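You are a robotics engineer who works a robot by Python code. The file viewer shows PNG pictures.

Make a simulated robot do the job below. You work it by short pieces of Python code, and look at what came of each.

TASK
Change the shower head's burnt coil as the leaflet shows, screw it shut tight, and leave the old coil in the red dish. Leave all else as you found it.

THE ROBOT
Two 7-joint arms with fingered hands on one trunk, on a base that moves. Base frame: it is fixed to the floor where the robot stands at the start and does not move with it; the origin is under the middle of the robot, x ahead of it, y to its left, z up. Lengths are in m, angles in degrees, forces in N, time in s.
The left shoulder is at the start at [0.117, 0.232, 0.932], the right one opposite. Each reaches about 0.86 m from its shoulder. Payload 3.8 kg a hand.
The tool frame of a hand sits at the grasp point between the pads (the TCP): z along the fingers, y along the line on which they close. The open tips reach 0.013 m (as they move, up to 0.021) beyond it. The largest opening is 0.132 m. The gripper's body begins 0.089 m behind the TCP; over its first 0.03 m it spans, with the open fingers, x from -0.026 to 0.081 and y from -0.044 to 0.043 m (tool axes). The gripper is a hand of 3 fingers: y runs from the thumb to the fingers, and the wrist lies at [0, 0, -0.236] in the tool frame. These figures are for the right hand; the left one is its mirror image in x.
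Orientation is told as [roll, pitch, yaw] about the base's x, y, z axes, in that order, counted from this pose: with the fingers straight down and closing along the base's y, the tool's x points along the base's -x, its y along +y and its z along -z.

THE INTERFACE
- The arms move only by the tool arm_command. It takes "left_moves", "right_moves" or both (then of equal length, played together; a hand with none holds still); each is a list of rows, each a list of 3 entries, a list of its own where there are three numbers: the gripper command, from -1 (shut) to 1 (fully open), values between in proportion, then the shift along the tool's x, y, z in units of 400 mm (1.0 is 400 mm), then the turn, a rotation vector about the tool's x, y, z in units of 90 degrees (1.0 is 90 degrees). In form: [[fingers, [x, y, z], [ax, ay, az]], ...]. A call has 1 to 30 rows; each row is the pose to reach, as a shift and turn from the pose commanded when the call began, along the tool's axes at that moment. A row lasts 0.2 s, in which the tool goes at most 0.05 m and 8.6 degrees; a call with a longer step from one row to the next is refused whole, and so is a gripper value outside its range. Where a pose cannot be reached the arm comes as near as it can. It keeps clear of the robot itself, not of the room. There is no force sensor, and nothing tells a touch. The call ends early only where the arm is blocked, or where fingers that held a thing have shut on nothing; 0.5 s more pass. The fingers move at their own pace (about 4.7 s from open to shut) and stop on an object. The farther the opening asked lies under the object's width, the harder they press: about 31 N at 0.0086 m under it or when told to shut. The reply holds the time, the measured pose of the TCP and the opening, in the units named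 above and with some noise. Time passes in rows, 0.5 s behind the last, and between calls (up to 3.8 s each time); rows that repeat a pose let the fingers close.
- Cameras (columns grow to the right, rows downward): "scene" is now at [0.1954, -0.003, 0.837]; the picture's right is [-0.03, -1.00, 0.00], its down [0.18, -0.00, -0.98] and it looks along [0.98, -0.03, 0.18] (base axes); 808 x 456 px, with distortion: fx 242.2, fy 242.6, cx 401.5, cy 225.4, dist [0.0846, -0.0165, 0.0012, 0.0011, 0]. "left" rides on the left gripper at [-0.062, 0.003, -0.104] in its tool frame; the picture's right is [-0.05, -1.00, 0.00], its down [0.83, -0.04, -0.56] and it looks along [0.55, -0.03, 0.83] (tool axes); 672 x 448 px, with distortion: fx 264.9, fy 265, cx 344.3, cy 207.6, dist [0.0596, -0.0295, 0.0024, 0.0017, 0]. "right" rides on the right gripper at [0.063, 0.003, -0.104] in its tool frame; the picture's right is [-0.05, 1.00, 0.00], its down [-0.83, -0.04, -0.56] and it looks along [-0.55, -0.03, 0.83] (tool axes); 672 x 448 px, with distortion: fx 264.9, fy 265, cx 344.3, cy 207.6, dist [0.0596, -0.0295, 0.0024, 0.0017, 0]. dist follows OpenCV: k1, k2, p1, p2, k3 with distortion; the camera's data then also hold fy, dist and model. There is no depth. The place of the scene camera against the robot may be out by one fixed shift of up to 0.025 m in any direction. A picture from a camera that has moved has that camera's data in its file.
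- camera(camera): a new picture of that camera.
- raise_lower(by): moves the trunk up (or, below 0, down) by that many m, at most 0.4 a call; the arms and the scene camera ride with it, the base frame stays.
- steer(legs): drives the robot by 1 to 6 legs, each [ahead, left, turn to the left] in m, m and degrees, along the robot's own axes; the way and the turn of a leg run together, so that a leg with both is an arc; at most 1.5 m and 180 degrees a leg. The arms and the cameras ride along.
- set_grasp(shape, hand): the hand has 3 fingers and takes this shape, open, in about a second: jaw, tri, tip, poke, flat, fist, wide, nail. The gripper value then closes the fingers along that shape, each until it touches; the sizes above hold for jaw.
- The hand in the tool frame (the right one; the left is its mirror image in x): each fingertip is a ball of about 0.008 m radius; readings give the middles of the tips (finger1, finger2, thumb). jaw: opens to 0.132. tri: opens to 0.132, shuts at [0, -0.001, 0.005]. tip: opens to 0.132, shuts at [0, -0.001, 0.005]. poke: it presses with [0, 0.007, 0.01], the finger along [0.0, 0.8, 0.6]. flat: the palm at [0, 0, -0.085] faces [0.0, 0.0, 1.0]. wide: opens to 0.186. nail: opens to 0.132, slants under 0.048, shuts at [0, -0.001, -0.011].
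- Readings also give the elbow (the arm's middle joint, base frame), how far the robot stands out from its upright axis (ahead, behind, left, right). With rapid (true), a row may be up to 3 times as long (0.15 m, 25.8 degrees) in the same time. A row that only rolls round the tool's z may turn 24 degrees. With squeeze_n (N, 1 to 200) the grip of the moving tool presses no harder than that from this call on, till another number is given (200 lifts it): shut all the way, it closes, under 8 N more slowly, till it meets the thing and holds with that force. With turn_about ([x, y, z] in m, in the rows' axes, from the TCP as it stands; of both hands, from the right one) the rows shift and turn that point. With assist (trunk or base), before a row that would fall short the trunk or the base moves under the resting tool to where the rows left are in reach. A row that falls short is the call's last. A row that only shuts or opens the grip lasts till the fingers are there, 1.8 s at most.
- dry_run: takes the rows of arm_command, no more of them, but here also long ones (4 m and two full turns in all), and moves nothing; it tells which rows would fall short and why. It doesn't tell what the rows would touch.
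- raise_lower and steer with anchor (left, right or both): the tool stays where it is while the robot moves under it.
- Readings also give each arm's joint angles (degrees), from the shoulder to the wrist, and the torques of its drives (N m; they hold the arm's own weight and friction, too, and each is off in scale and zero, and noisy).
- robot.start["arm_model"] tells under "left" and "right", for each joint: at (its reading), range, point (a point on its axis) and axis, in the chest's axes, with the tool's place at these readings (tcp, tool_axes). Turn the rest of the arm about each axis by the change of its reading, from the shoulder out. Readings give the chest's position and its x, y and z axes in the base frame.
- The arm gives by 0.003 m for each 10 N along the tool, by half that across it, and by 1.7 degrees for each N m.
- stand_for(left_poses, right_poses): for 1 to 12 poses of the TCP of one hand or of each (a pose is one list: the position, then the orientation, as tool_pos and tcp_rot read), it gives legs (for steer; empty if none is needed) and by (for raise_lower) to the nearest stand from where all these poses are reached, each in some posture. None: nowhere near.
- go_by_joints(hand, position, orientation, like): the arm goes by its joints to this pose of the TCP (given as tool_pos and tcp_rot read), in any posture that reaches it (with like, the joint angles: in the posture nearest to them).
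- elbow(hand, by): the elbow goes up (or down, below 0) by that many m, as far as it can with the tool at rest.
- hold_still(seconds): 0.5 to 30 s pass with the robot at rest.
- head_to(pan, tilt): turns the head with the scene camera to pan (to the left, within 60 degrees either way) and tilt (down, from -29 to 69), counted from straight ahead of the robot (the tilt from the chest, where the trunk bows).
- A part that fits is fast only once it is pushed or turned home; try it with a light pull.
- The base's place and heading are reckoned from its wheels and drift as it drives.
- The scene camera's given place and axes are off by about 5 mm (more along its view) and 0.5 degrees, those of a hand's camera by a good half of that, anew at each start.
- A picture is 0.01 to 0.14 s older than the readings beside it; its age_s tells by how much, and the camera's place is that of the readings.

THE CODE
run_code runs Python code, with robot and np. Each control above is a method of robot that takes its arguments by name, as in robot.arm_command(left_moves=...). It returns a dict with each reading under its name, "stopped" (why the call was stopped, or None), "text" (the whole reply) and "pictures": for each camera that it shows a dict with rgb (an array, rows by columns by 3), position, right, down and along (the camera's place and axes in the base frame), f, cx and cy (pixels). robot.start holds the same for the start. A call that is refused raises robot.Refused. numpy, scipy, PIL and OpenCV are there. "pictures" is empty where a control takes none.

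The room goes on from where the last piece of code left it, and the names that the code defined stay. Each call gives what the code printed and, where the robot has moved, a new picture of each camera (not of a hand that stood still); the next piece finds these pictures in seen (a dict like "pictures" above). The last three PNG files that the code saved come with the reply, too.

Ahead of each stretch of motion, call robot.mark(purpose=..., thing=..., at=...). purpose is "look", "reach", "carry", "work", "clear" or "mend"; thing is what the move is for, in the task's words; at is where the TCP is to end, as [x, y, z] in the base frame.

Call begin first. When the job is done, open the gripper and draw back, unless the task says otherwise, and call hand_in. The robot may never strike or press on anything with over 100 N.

Request:
begin()

```text
The code runs in /workdir/runs/start0.
t: 0.0
left_tool_pos: [0.4025, 0.1764, 0.9866]
left_tcp_rot: [0.0, 0.1, 0.1]
left_grip_width: 0.1319
left_shape: jaw
left_fingertips: [[-0.0123, 0.074, 0.0049], [0.0116, 0.0743, 0.0052], [0.0004, -0.0749, 0.0041]]
left_joint angles: [152.6, 75.5, -63.8, 108.2, -51.1, 115.2, -11.5]
left_joint torques: [10.22, -0.79, 2.57, -3.17, -0.05, -0.04, -0.28]
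left_elbow: [0.3273, 0.4304, 1.0797]
right_tool_pos: [0.3493, -0.1282, 0.9874]
right_tcp_rot: [0.0, 0.0, -0.1]
right_grip_width: 0.1319
right_shape: jaw
right_fingertips: [[0.0125, 0.0736, 0.0057], [-0.0119, 0.0738, 0.0057], [-0.0002, -0.0748, 0.0036]]
right_joint angles: [149.0, 66.4, -51.6, 114.3, 133.9, -115.2, 6.9]
right_joint torques: [11.22, 0.21, 4.36, -2.58, -0.05, 0.08, 0.2]
right_elbow: [0.3583, -0.3917, 1.0793]
trunk travel left (down, up): [-0.214, 0.268]
robot x, y, heading: [0.0007, 0.0012, 0.1]
stands out: [0.49, 0.302, 0.499, 0.463]
chest position: [0.0715, -0.0001, 0.92]
chest axes: [[0.7946, 0.0, -0.6071], [0.0, 1.0, 0.0], [0.6071, 0.0, 0.7946]]
head pan, tilt: [-1.5, -10.3]
at 0 s; pictures: scene, right, left
```

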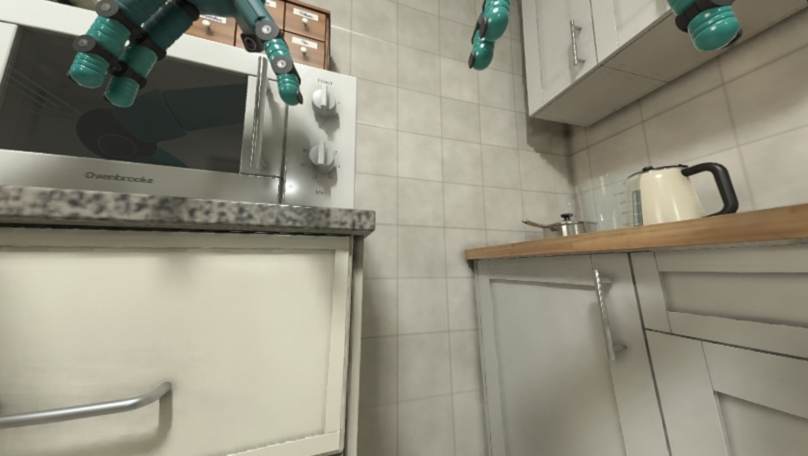

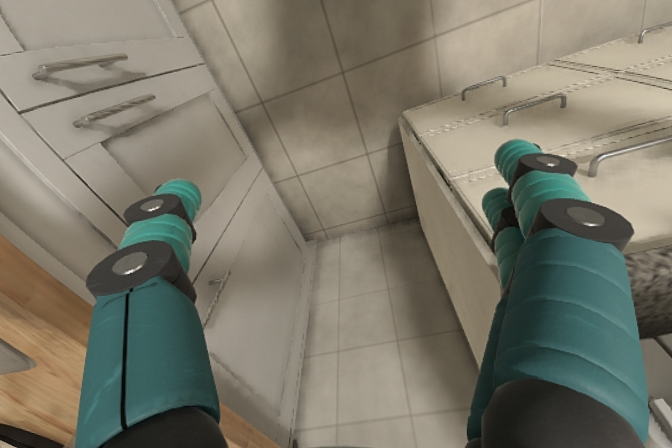

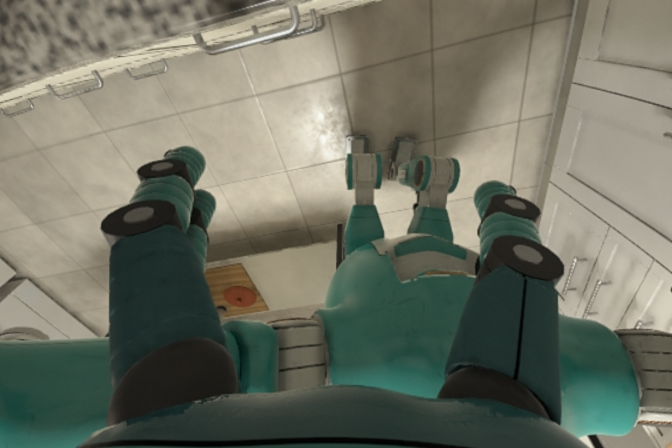

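```python
s=robot.start
for k,v in s.items():
    if k not in('pictures',): print(k, v)
for c,p in s['pictures'].items():
    print(c,{k:(v if k!='rgb' else v.shape) for k,v in p.items()})
print([m for m in dir(robot) if not m.startswith('_')])
from PIL import Image
Image.fromarray(s['pictures']['left']['rgb']).resize((1344,896),Image.LANCZOS).save('l.png')
```

```text
stopped None
text t: 0.0
left_tool_pos: [0.4025, 0.1764, 0.9866]
left_tcp_rot: [0.0, 0.1, 0.1]
left_grip_width: 0.1319
left_shape: jaw
left_fingertips: [[-0.0123, 0.074, 0.0049], [0.0116, 0.0743, 0.0052], [0.0004, -0.0749, 0.0041]]
left_joint angles: [152.6, 75.5, -63.8, 108.2, -51.1, 115.2, -11.5]
left_joint torques: [10.22, -0.79, 2.57, -3.17, -0.05, -0.04, -0.28]
left_elbow: [0.3273, 0.4304, 1.0797]
right_tool_pos: [0.3493, -0.1282, 0.9874]
right_tcp_rot: [0.0, 0.0, -0.1]
right_grip_width: 0.1319
right_shape: jaw
right_fingertips: [[0.0125, 0.0736, 0.0057], [-0.0119, 0.0738, 0.0057], [-0.0002, -0.0748, 0.0036]]
right_joint angles: [149.0, 66.4, -51.6, 114.3, 133.9, -115.2, 6.9]
right_joint torques: [11.22, 0.21, 4.36, -2.58, -0.05, 0.08, 0.2]
right_elbow: [0.3583, -0.3917, 1.0793]
trunk travel left (down, up): [-0.214, 0.268]
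robot x, y, heading: [0.0007, 0.0012, 0.1]
stands out: [0.49, 0.302, 0.499, 0.463]
chest position: [0.0715, -0.0001, 0.92]
chest axes: [[0.7946, 0.0, -0.6071], [0.0, 1.0, 0.0], [0.6071, 0.0, 0.7946]]
head pan, tilt: [-1.5, -10.3]
t 0.0
left_tool_pos [0.4025, 0.1764, 0.9866]
left_tcp_rot [0.0, 0.1, 0.1]
left_grip_width 0.1319
left_shape jaw
left_fingertips [[-0.0123, 0.074, 0.0049], [0.0116, 0.0743, 0.0052], [0.0004, -0.0749, 0.0041]]
left_joint angles [152.6, 75.5, -63.8, 108.2, -51.1, 115.2, -11.5]
left_joint torques [10.22, -0.79, 2.57, -3.17, -0.05, -0.04, -0.28]
left_elbow [0.3273, 0.4304, 1.0797]
right_tool_pos [0.3493, -0.1282, 0.9874]
right_tcp_rot [0.0, 0.0, -0.1]
right_grip_width 0.1319
right_shape jaw
right_fingertips [[0.0125, 0.0736, 0.0057], [-0.0119, 0.0738, 0.0057], [-0.0002, -0.0748, 0.0036]]
right_joint angles [149.0, 66.4, -51.6, 114.3, 133.9, -115.2, 6.9]
right_joint torques [11.22, 0.21, 4.36, -2.58, -0.05, 0.08, 0.2]
right_elbow [0.3583, -0.3917, 1.0793]
trunk travel left (down, up) [-0.214, 0.268]
robot x, y, heading [0.0007, 0.0012, 0.1]
stands out [0.49, 0.302, 0.499, 0.463]
chest position [0.0715, -0.0001, 0.92]
chest axes [[0.7946, 0.0, -0.6071], [0.0, 1.0, 0.0], [0.6071, 0.0, 0.7946]]
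head pan, tilt [-1.5, -10.3]
arm_model {'left': {'at': [152.57, 75.48, -63.82, 108.23, -51.06, 115.16, -11.53], 'range': [[-66.0, 170.0], [-23.0, 147.0], [-147.0, 147.0], [2.0, 144.0], [-164.0, 164.0], [-115.0, 115.0], [-172.0, 172.0]], 'point': [[0.02, 0.1739, 0.0], [0.0294, 0.2315, 0.0368], [0.0528, 0.2968, 0.1042], [0.1063, 0.4281, 0.2823], [0.1019, 0.356, 0.3511], [0.0789, 0.1766, 0.4419], [0.1123, 0.1766, 0.3982]], 'axis': [[0.0, -0.9553, -0.2955], [-0.8876, -0.1361, 0.4401], [-0.2422, -0.6748, -0.6971], [0.9694, -0.1978, -0.1453], [0.1136, 0.8864, -0.4487], [0.7784, 0.2012, 0.5946], [-0.6071, 0.0004, 0.7946]], 'slides': [False, False, False, False, False, False, False], 'tcp': [0.2224, 0.1765, 0.2541], 'tool_axes': [[-0.7946, -0.0013, -0.6071], [-0.0008, 1.0, -0.0011], [0.6071, -0.0004, -0.7946]]}, 'right': {'at': [149.04, 66.39, -51.64, 114.28, 133.92, -115.17, 6.9], 'range': [[-66.0, 170.0], [-23.0, 147.0], [-147.0, 147.0], [2.0, 144.0], [-164.0, 164.0], [-115.0, 115.0], [-172.0, 172.0]], 'point': [[0.02, -0.1739, 0.0], [0.0305, -0.2317, 0.0362], [0.063, -0.2857, 0.1096], [0.1321, -0.3898, 0.2998], [0.1056, -0.3103, 0.3539], [0.0358, -0.1285, 0.4088], [0.0693, -0.1285, 0.3651]], 'axis': [[0.0, -0.9553, 0.2955], [0.8575, -0.152, -0.4914], [0.3361, -0.5577, 0.759], [-0.9141, -0.3872, 0.1203], [-0.3449, 0.8986, 0.2712], [0.7876, 0.1199, 0.6044], [0.6088, -0.0001, -0.7934]], 'slides': [False, False, False, False, False, False, False], 'tcp': [0.1797, -0.1285, 0.2213], 'tool_axes': [[-0.7933, 0.0002, -0.6088], [0.0003, 1.0, 0.0001], [0.6088, -0.0001, -0.7934]]}}
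scene {'position': array([ 0.1954, -0.003 ,  0.837 ]), 'right': array([-0.0265, -0.9997,  0.    ]), 'down': array([ 0.1782, -0.0047, -0.984 ]), 'along': array([ 0.9836, -0.026 ,  0.1782]), 'f': 242.2, 'cx': 401.5, 'cy': 225.4, 'fy': 242.6, 'dist': array([ 0.0846, -0.0165,  0.0012,  0.0011,  0.    ]), 'model': 'radial', 'age_s': 0.046, 'rgb': (456, 808, 3)}
right {'position': array([ 0.2855, -0.1251,  1.091 ]), 'right': array([5.180e-02, 9.986e-01, 1.000e-04]), 'down': array([ 0.8294, -0.043 ,  0.5569]), 'along': array([ 0.5561, -0.0288, -0.8306]), 'f': 264.9, 'cx': 344.3, 'cy': 207.6, 'fy': 265.0, 'dist': array([ 0.0596, -0.0295,  0.0024,  0.0017,  0.    ]), 'model': 'radial', 'age_s': 0.043, 'rgb': (448, 672, 3)}
left {'position': array([0.4639, 0.1805, 1.0911]), 'right': array([ 5.330e-02, -9.986e-01,  7.000e-04]), 'down': array([-0.8308, -0.0439,  0.5548]), 'along': array([-0.5539, -0.0302, -0.832 ]), 'f': 264.9, 'cx': 344.3, 'cy': 207.6, 'fy': 265.0, 'dist': array([ 0.0596, -0.0295,  0.0024,  0.0017,  0.    ]), 'model': 'radial', 'age_s': 0.044, 'rgb': (448, 672, 3)}
['Refused', 'start']
at 0 s; pictures: l.png
```

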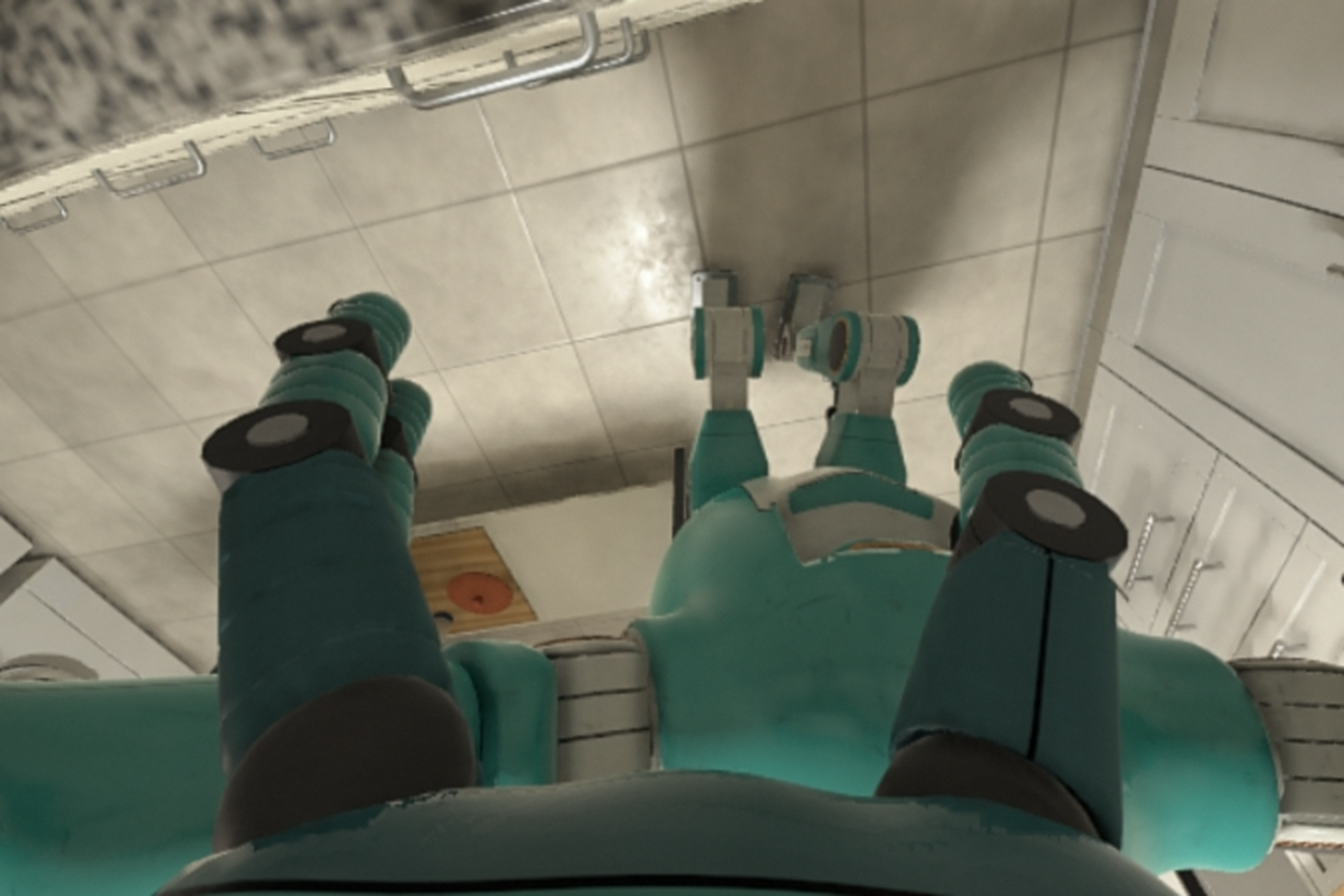

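```python
import cv2
from scipy.spatial.transform import Rotation as Rot
def ray(p,u,v):
    K=np.array([[p['f'],0,p['cx']],[0,p.get('fy',p['f']),p['cy']],[0,0,1]])
    q=cv2.undistortPointsIter(np.array([[[u,v]]],float),K,np.array(p['dist'],float),None,None,(3,100,1e-9))[0,0]
    d=q[0]*np.array(p['right'])+q[1]*np.array(p['down'])+np.array(p['along'])
    return d/np.linalg.norm(d)
def onz(p,u,v,z):
    d=ray(p,u,v);o=np.array(p['position']);return o+d*(z-o[2])/d[2]
def proj(p,X):
    X=np.atleast_2d(np.array(X,float))-p['position']
    c=np.stack([X@p['right'],X@p['down'],X@p['along']],1)
    K=np.array([[p['f'],0,p['cx']],[0,p.get('fy',p['f']),p['cy']],[0,0,1]])
    return cv2.projectPoints(c,np.zeros(3),np.zeros(3),K,np.array(p['dist'],float))[0][:,0]
def tri(obs):
    A=np.zeros((3,3));b=np.zeros(3)
    for p,u,v in obs:
        d=ray(p,u,v);M=np.eye(3)-np.outer(d,d);A+=M;b+=M@p['position']
    X=np.linalg.solve(A,b)
    return X,[float(np.linalg.norm(np.cross(X-p['position'],ray(p,u,v)))) for p,u,v in obs]
def save(p,name,box=None,sc=2):
    im=Image.fromarray(p['rgb'] if isinstance(p,dict) else p)
    if box: im=im.crop(box)
    im.resize((int(im.width*sc),int(im.height*sc)),Image.BICUBIC).save(name)
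def cam(c): return robot.camera(camera=c)['pictures'][c]
np.set_printoptions(precision=4,suppress=True)
P=s['pictures']
print('dish',onz(P['left'],240,296,0.75),onz(P['left'],240,296,0.5))
print('right cab floor',onz(P['left'],577,5,0),onz(P['left'],540,200,0))
print('left cab corner',onz(P['right'],402,118,0.1),onz(P['right'],305,240,0))
robot.mark(purpose='look',thing='the room round the robot',at=s['left_tool_pos'])
r=robot.head_to(pan=60,tilt=5); a=cam('scene'); save(a,'a.png',sc=1.5)
r=robot.head_to(pan=-60,tilt=5); b=cam('scene'); save(b,'b.png',sc=1.5)
print(r['text'])
for p in(a,b): print({k:v for k,v in p.items() if k!='rgb'})
```

```text
dish [0.0192 0.3608 0.75  ] [-0.3068  0.493   0.5   ]
right cab floor [ 0.5624 -0.5632  0.    ] [-0.1685 -0.7818  0.    ]
left cab corner [0.5667 0.0708 0.1   ] [ 1.2146 -0.3853  0.    ]
t: 3.2
left_tool_pos: [0.4025, 0.1764, 0.9866]
left_tcp_rot: [0.0, 0.1, 0.1]
left_grip_width: 0.1319
left_shape: jaw
left_fingertips: [[-0.0123, 0.074, 0.0049], [0.0116, 0.0743, 0.0052], [0.0004, -0.0749, 0.0041]]
left_joint angles: [152.6, 75.5, -63.8, 108.2, -51.1, 115.2, -11.5]
left_joint torques: [10.38, -0.63, 2.52, -3.26, 0.0, -0.01, -0.27]
left_elbow: [0.3273, 0.4304, 1.0797]
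right_tool_pos: [0.3493, -0.1282, 0.9874]
right_tcp_rot: [0.0, 0.0, -0.1]
right_grip_width: 0.1319
right_shape: jaw
right_fingertips: [[0.0125, 0.0736, 0.0057], [-0.0119, 0.0738, 0.0057], [-0.0002, -0.0748, 0.0036]]
right_joint angles: [149.0, 66.4, -51.6, 114.3, 133.9, -115.2, 6.9]
right_joint torques: [11.47, 0.18, 4.39, -2.18, 0.0, 0.1, 0.19]
right_elbow: [0.3583, -0.3917, 1.0793]
trunk travel left (down, up): [-0.214, 0.268]
robot x, y, heading: [0.0007, 0.0012, 0.1]
stands out: [0.49, 0.302, 0.499, 0.463]
chest position: [0.0715, -0.0001, 0.92]
chest axes: [[0.7946, 0.0, -0.6071], [0.0, 1.0, 0.0], [0.6071, 0.0, 0.7946]]
head pan, tilt: [-34.4, 22.9]
cut short: leg 1
{'position': array([0.1815, 0.067 , 0.7683]), 'right': array([ 0.5635, -0.8261,  0.    ]), 'down': array([-0.3201, -0.2183, -0.9219]), 'along': array([ 0.7616,  0.5195, -0.3875]), 'f': 242.2, 'cx': 401.5, 'cy': 225.4, 'fy': 242.6, 'dist': array([ 0.0846, -0.0165,  0.0012,  0.0011,  0.    ]), 'model': 'radial', 'age_s': 0.034}
{'position': array([ 0.1814, -0.0671,  0.7681]), 'right': array([-0.5644, -0.8255,  0.    ]), 'down': array([-0.3216,  0.2199, -0.921 ]), 'along': array([ 0.7603, -0.5198, -0.3896]), 'f': 242.2, 'cx': 401.5, 'cy': 225.4, 'fy': 242.6, 'dist': array([ 0.0846, -0.0165,  0.0012,  0.0011,  0.    ]), 'model': 'radial', 'age_s': 0.036}
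at 3 s; pictures: scene, a.png, b.png
```

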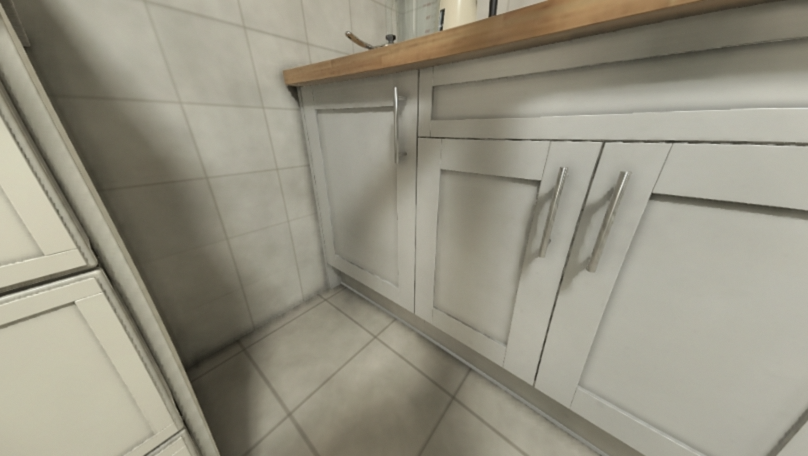

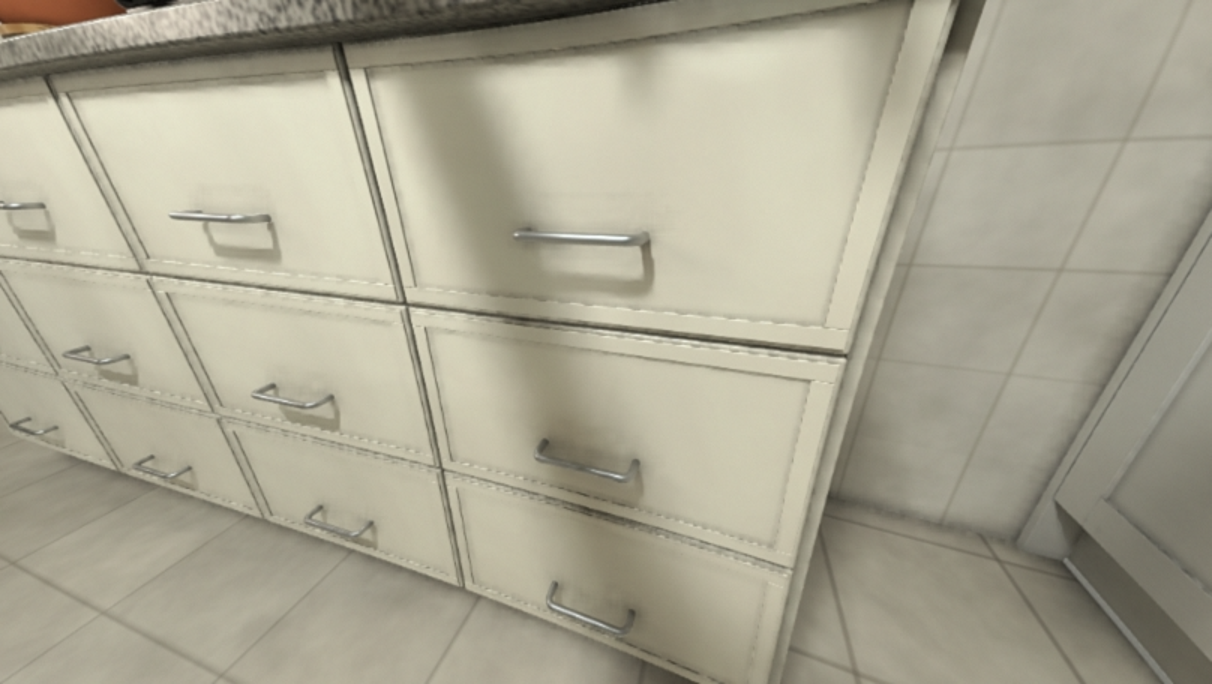

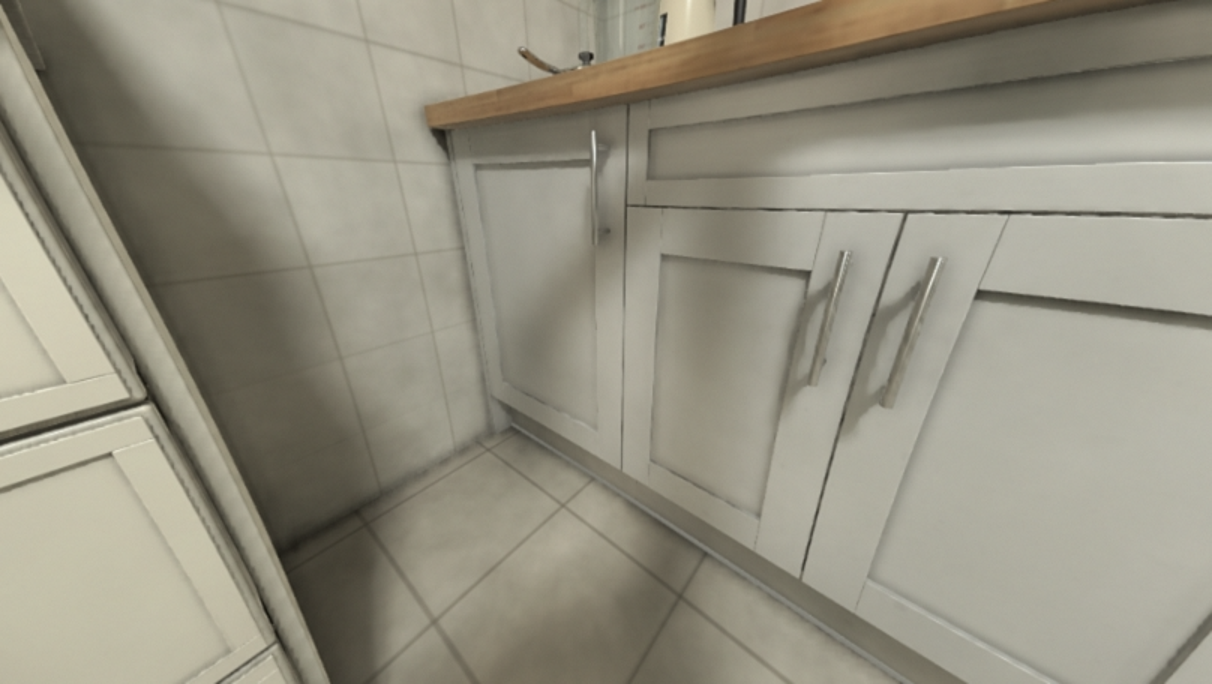

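```python
robot.mark(purpose='look',thing='the shower head',at=[0.40,0.176,1.25])
r=robot.raise_lower(by=0.265); print(r['text'])
b=cam('scene'); save(b,'b.png',sc=1.5)
r=robot.head_to(pan=60,tilt=15); a=cam('scene'); save(a,'a.png',sc=1.5)
print(r['head pan, tilt'],r['stopped'])
for p in(a,b): print({k:v for k,v in p.items() if k!='rgb'})
```

```text
t: 7.1
left_tool_pos: [0.4026, 0.1754, 1.2508]
left_tcp_rot: [-0.2, 0.3, 0.0]
left_grip_width: 0.1319
left_shape: jaw
left_fingertips: [[-0.0123, 0.074, 0.0049], [0.0116, 0.0743, 0.0052], [0.0004, -0.0749, 0.0041]]
left_joint angles: [115.6, 62.6, -61.3, 91.5, -62.0, 115.1, -26.2]
left_joint torques: [13.72, 2.15, 3.41, -2.28, 0.08, 0.05, -0.24]
left_elbow: [0.2662, 0.4009, 1.3511]
right_tool_pos: [0.3507, -0.1281, 1.25]
right_tcp_rot: [-0.2, 0.0, 0.0]
right_grip_width: 0.1319
right_shape: jaw
right_fingertips: [[0.0125, 0.0736, 0.0057], [-0.0119, 0.0738, 0.0057], [-0.0002, -0.0748, 0.0036]]
right_joint angles: [114.8, 58.0, -53.9, 100.4, 122.3, -115.3, -10.4]
right_joint torques: [13.68, 2.88, 5.39, -1.99, 0.07, 0.01, 0.18]
right_elbow: [0.2761, -0.3814, 1.3455]
trunk travel left (down, up): [-0.479, 0.003]
robot x, y, heading: [0.0009, 0.0012, 0.1]
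stands out: [0.492, 0.28, 0.473, 0.453]
chest position: [-0.0147, 0.0001, 1.1803]
chest axes: [[0.9905, 0.0, -0.1377], [0.0, 1.0, -0.0001], [0.1377, 0.0001, 0.9905]]
head pan, tilt: [-34.4, 22.9]
[45.9, 14.9] None
{'position': array([0.1923, 0.0869, 1.0812]), 'right': array([ 0.7184, -0.6957,  0.    ]), 'down': array([-0.1792, -0.185 , -0.9663]), 'along': array([ 0.6722,  0.6941, -0.2576]), 'f': 242.2, 'cx': 401.5, 'cy': 225.4, 'fy': 242.6, 'dist': array([ 0.0846, -0.0165,  0.0012,  0.0011,  0.    ]), 'model': 'radial', 'age_s': 0.046}
{'position': array([ 0.2071, -0.067 ,  1.0642]), 'right': array([-0.5644, -0.8255,  0.0004]), 'down': array([-0.3223,  0.2199, -0.9208]), 'along': array([ 0.76  , -0.5199, -0.3901]), 'f': 242.2, 'cx': 401.5, 'cy': 225.4, 'fy': 242.6, 'dist': array([ 0.0846, -0.0165,  0.0012,  0.0011,  0.    ]), 'model': 'radial', 'age_s': 0.047}
at 9 s; pictures: scene, right, left, b.png, a.png
```

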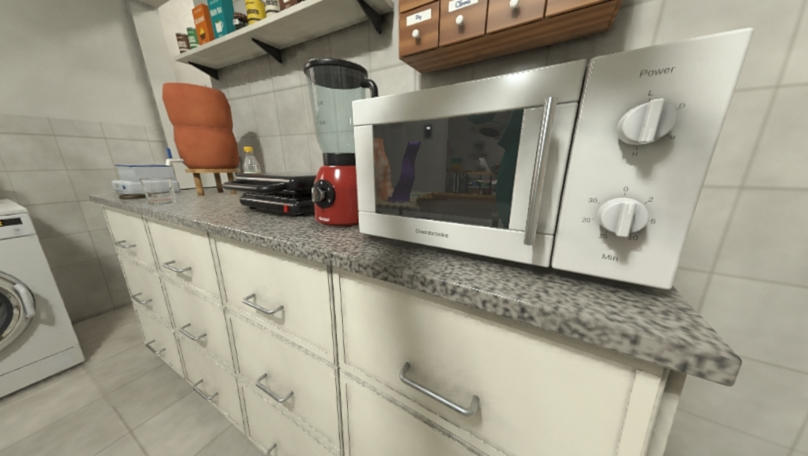

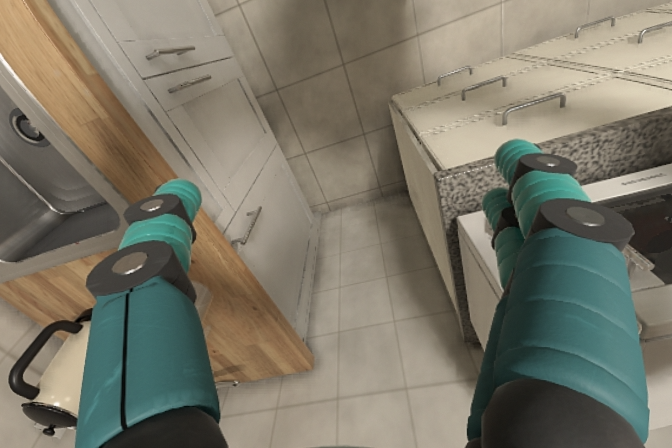

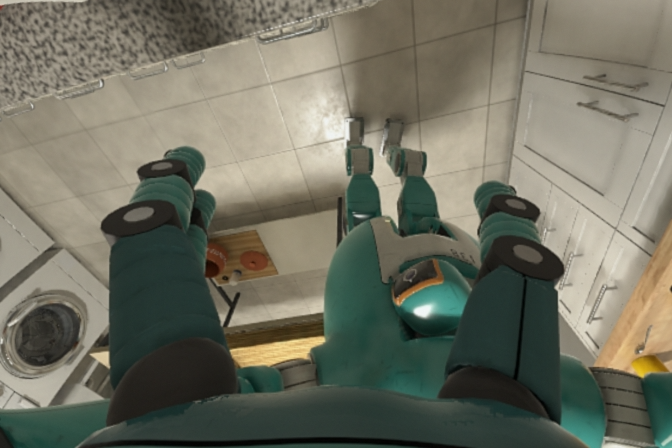

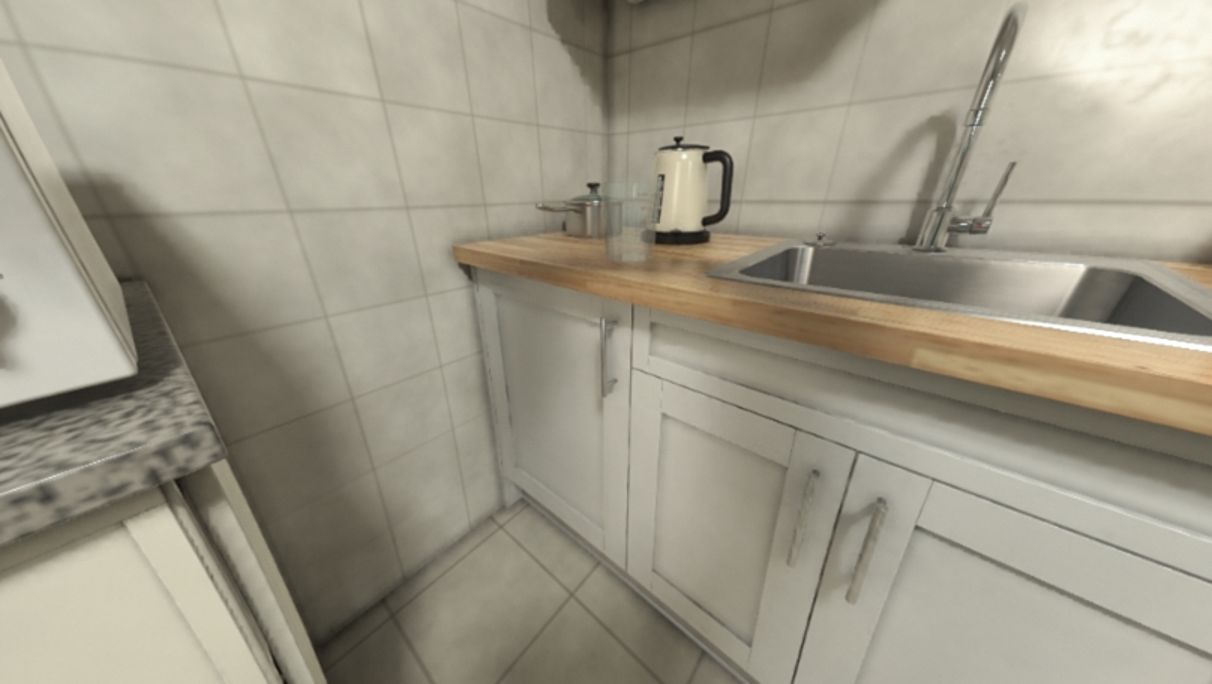

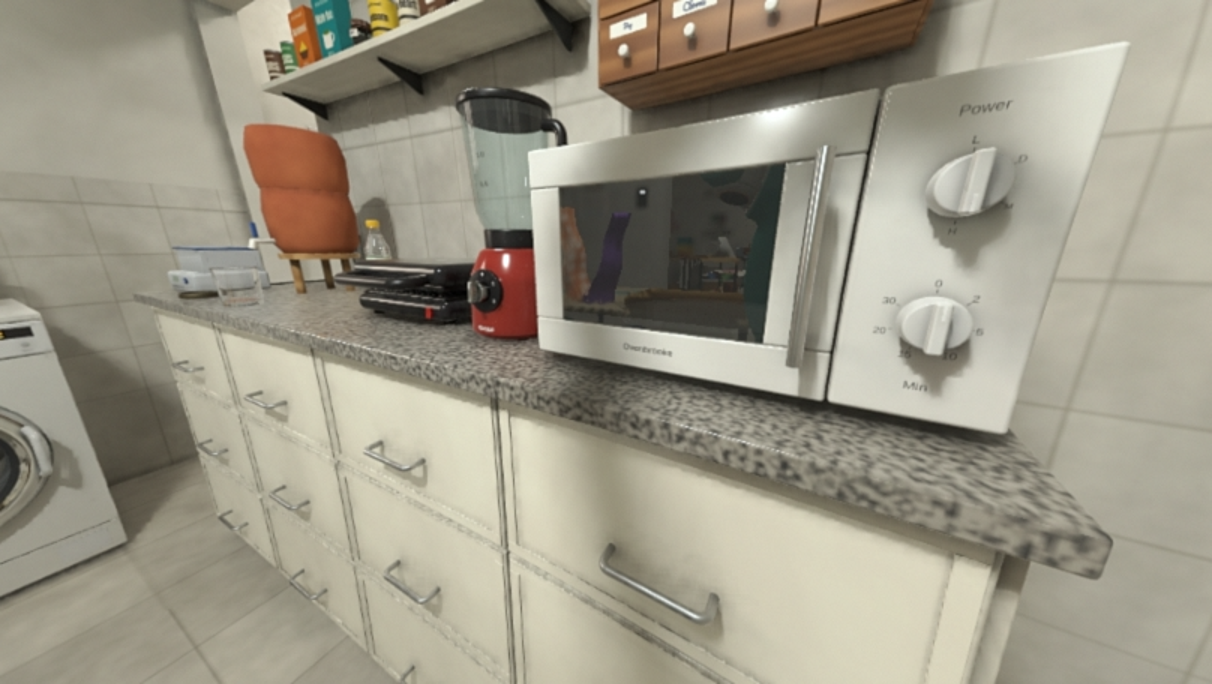

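```python
L1=seen['left'];L0=P['left']
save(L1,'l.png',sc=2.2)
print('leg foot',onz(L1,339,197,0),onz(L0,340,224,0))
print('lid',tri([(L0,240,296),(L1,254,260)]))
print('shelf corner',tri([(L0,337,241),(L1,337,209)]))
for z in(.7,.75,.8,.85,.9):print(z,onz(L1,322,315,z),onz(L1,225,331,z),onz(L1,92,354,z))
print('counter', onz(a,739,358,.91),onz(a,90,196,.91),onz(a,404,266,.91))
print('washer',onz(a,84,362,0),onz(a,0,398,0))
print('rightcab',onz(L1,527,10,0),onz(L1,510,170,0))
```

```text
leg foot [-0.3683  0.1665  0.    ] [-0.3652  0.1576  0.    ]
lid (array([-0.7684,  0.6813,  0.1456]), [0.0010528950237437122, 0.0010528950237437536])
shelf corner (array([-0.3644,  0.173 ,  0.1346]), [0.002819912192900443, 0.0028199121929004564])
0.7 [-0.4991  0.2196  0.7   ] [-0.6215  0.6257  0.7   ] [-0.8184  1.2515  0.7   ]
0.75 [-0.4257  0.2165  0.75  ] [-0.5388  0.5916  0.75  ] [-0.7208  1.1698  0.75  ]
0.8 [-0.3524  0.2134  0.8   ] [-0.4561  0.5576  0.8   ] [-0.6231  1.0881  0.8   ]
0.85 [-0.279   0.2103  0.85  ] [-0.3735  0.5236  0.85  ] [-0.5254  1.0064  0.85  ]
0.9 [-0.2057  0.2073  0.9   ] [-0.2908  0.4896  0.9   ] [-0.4278  0.9247  0.9   ]
counter [0.5396 0.0229 0.91  ] [0.0064 1.8692 0.91  ] [0.4579 0.3551 0.91  ]
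washer [-0.2114  2.1458  0.    ] [-0.4503  2.0859  0.    ]
rightcab [ 0.5535 -0.5546  0.    ] [-0.1465 -0.7704  0.    ]
at 9 s; pictures: l.png
```

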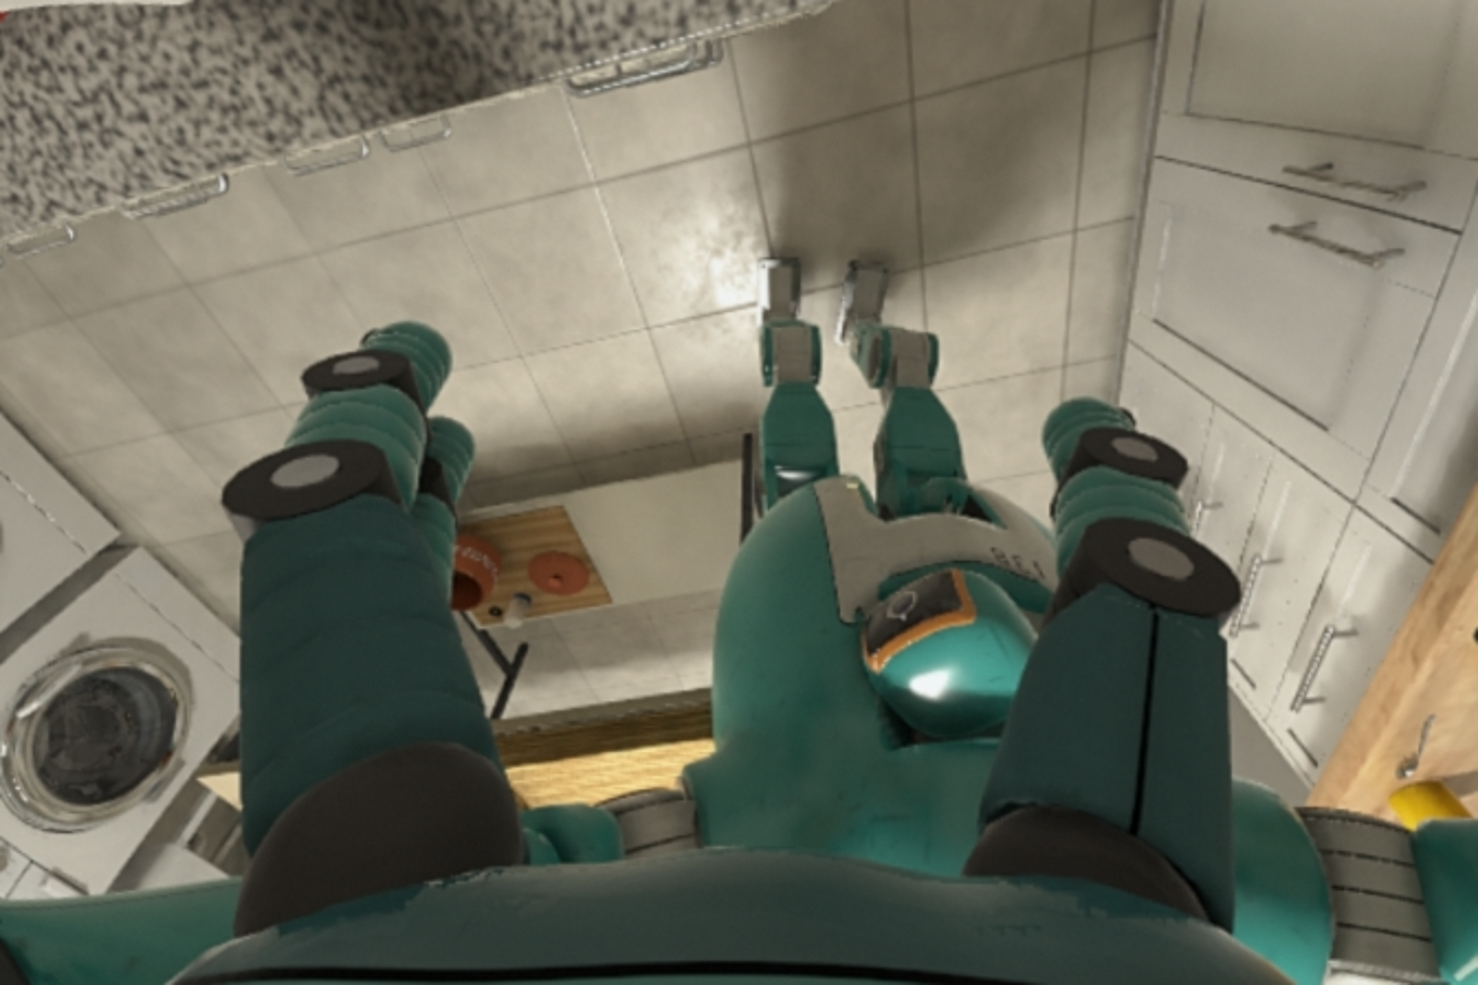

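```python
robot.mark(purpose='look',thing='the shower head on the table',at=[-0.28,0.33,1.25])
r=robot.steer(legs=[[0,0,106.7]]); print(r['text'])
a=cam('scene'); save(a,'a.png',sc=2)
print({k:v for k,v in a.items() if k!='rgb'})
```

```text
t: 14.0
left_tool_pos: [-0.3051, 0.3165, 1.2529]
left_tcp_rot: [-0.1, 0.1, 110.4]
left_grip_width: 0.1319
left_shape: jaw
left_fingertips: [[-0.0123, 0.074, 0.0049], [0.0116, 0.0743, 0.0052], [0.0004, -0.0749, 0.0041]]
left_joint angles: [115.7, 62.7, -61.2, 91.6, -62.0, 115.2, -26.2]
left_joint torques: [13.67, 1.57, 3.09, -2.74, 0.03, 0.09, -0.32]
left_elbow: [-0.4663, 0.1063, 1.3481]
right_tool_pos: [-0.0012, 0.3716, 1.2519]
right_tcp_rot: [0.0, -0.2, 110.4]
right_grip_width: 0.1319
right_shape: jaw
right_fingertips: [[0.0125, 0.0736, 0.0057], [-0.0119, 0.0738, 0.0057], [-0.0002, -0.0748, 0.0036]]
right_joint angles: [115.0, 58.1, -53.9, 100.5, 122.3, -115.3, -10.3]
right_joint torques: [13.09, 2.86, 5.23, -1.58, 0.0, 0.16, 0.16]
right_elbow: [0.2603, 0.3901, 1.3467]
trunk travel left (down, up): [-0.478, 0.003]
robot x, y, heading: [0.0017, 0.0015, 110.2]
stands out: [0.49, 0.28, 0.473, 0.453]
chest position: [0.0061, -0.0139, 1.1813]
chest axes: [[-0.3455, 0.9284, -0.1367], [-0.9372, -0.3488, 0.0001], [-0.0476, 0.1281, 0.9906]]
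head pan, tilt: [45.9, 14.9]
{'position': array([-0.1484,  0.15  ,  1.0812]), 'right': array([ 0.4014,  0.9159, -0.0001]), 'down': array([ 0.2358, -0.1034, -0.9663]), 'along': array([-0.885 ,  0.3878, -0.2575]), 'f': 242.2, 'cx': 401.5, 'cy': 225.4, 'fy': 242.6, 'dist': array([ 0.0846, -0.0165,  0.0012,  0.0011,  0.    ]), 'model': 'radial', 'age_s': 0.026}
at 14 s; pictures: scene, right, left, a.png
```

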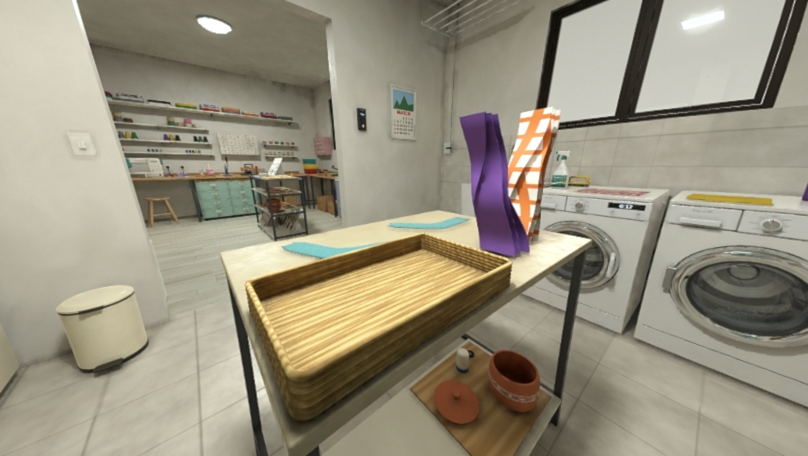

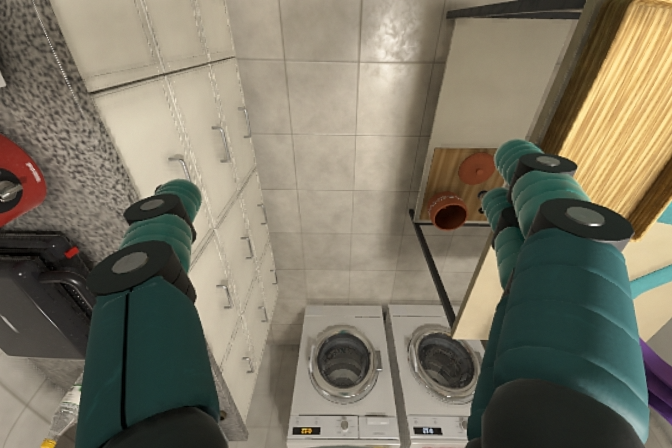

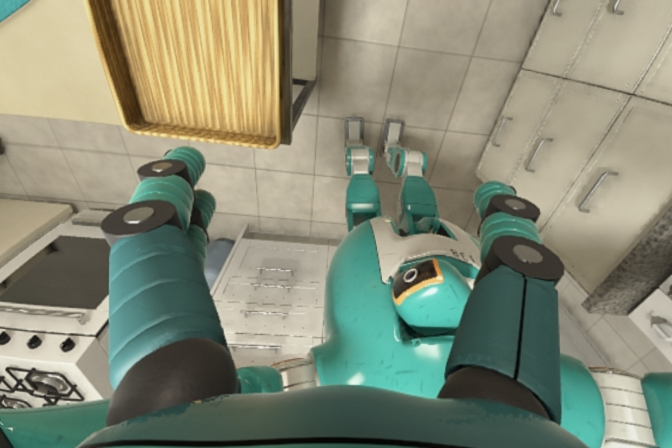

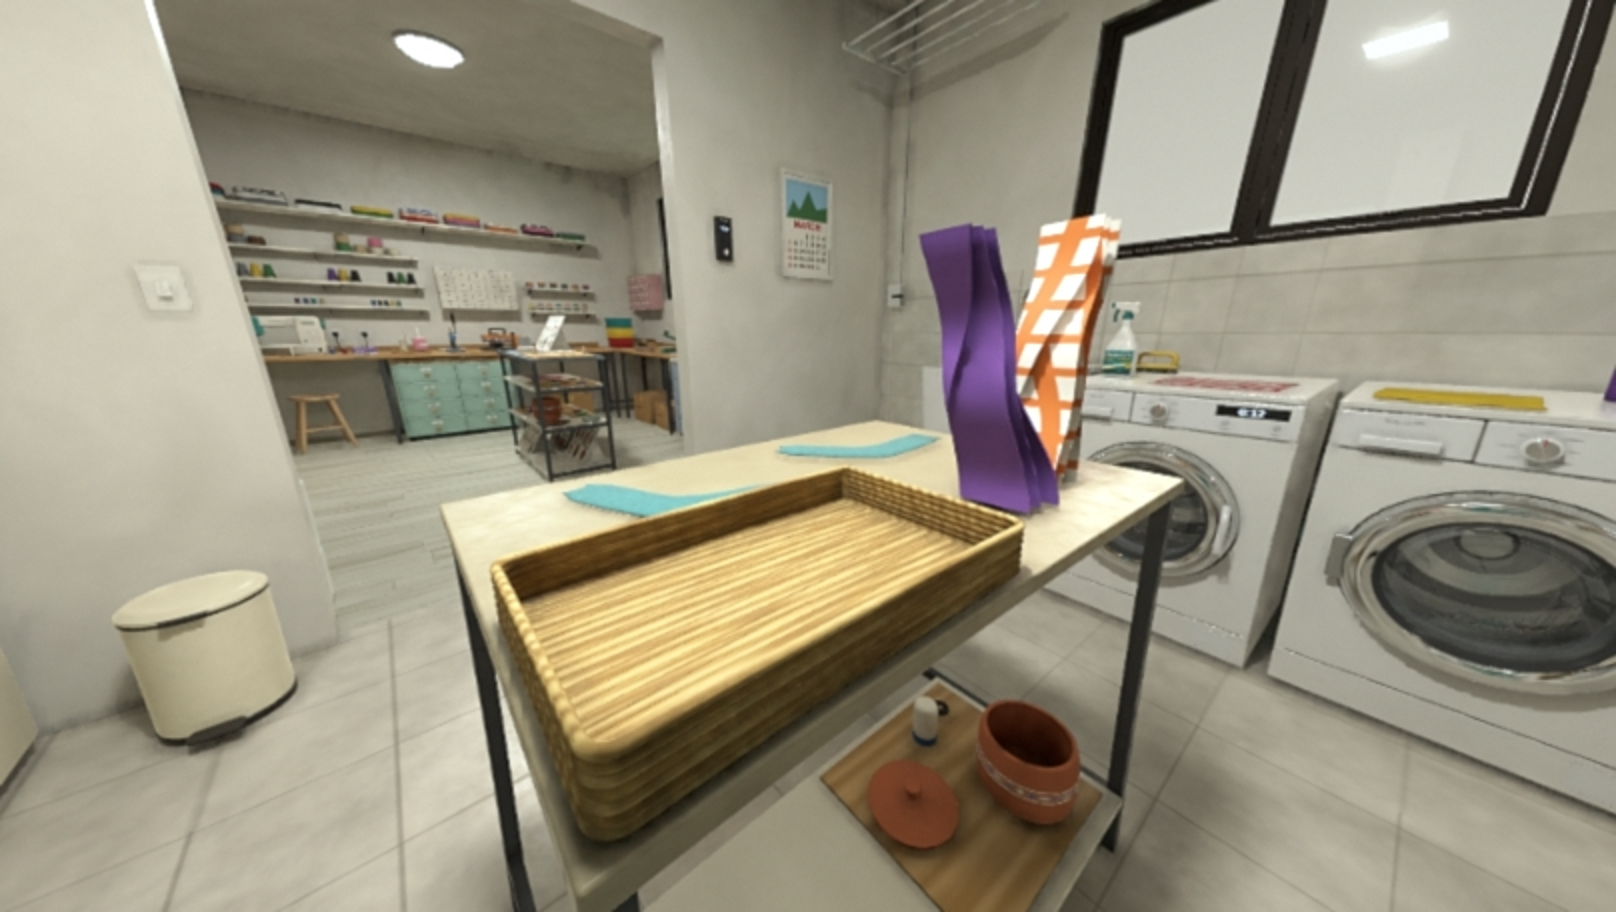

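```python
def avg(c,n=4):
    ps=[cam(c) for i in range(n)]
    p=dict(ps[-1]);p['rgb']=np.mean([q['rgb'].astype(float) for q in ps],0).round().astype(np.uint8);return p
a=avg('scene')
save(a,'a.png',box=(190,120,350,250),sc=8)
L2=seen['left'];save(L2,'l.png',sc=2)
R2=seen['right']
for n,uv in dict(door_l=(168,320),cartleg1=(275,241),cartleg2=(307,234),cartleg3=(258,225),binr=(147,343),binf=(110,376),wall=(20,367),tableleg=(555,423)).items(): print(n,onz(a,*uv,0))
for n,uv in dict(t1=(220,252),t2=(592,240),t3=(440,210),t4=(290,445)).items(): print(n,onz(a,*uv,0.84))
print('door r ray',ray(a,342,220))
for n,uv in dict(cab1=(246,232),cab2=(340,240),leg=(313,80)).items(): print(n,onz(L2,*uv,0))
print(onz(R2,447,14,0),onz(R2,411,210,0), onz(R2,362,0,0),onz(R2,350,290,0))
```

```text
door_l [-2.2084 -0.7008  0.    ]
cartleg1 [-3.8056 -0.1484  0.    ]
cartleg2 [-3.9795  0.2643  0.    ]
cartleg3 [-4.8776 -0.4494  0.    ]
binr [-1.9795 -0.7175  0.    ]
binf [-1.7514 -0.7668  0.    ]
wall [-2.0334 -1.2258  0.    ]
tableleg [-0.657   1.0768  0.    ]
t1 [-0.9215 -0.041   0.84  ]
t2 [-0.5879  0.9763  0.84  ]
t3 [-1.176   0.8129  0.84  ]
t4 [-0.3405  0.1283  0.84  ]
door r ray [-0.9599  0.1612 -0.2292]
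cab1 [-0.4792 -0.8875  0.    ]
cab2 [ 0.1103 -0.7102  0.    ]
leg [-0.383  0.135  0.   ]
[-0.3642  0.1494  0.    ] [-0.6485  1.0738 -0.    ] [-0.0191  0.2084  0.    ] [-0.5213  1.8981  0.    ]
at 14 s; pictures: a.png, l.png
```

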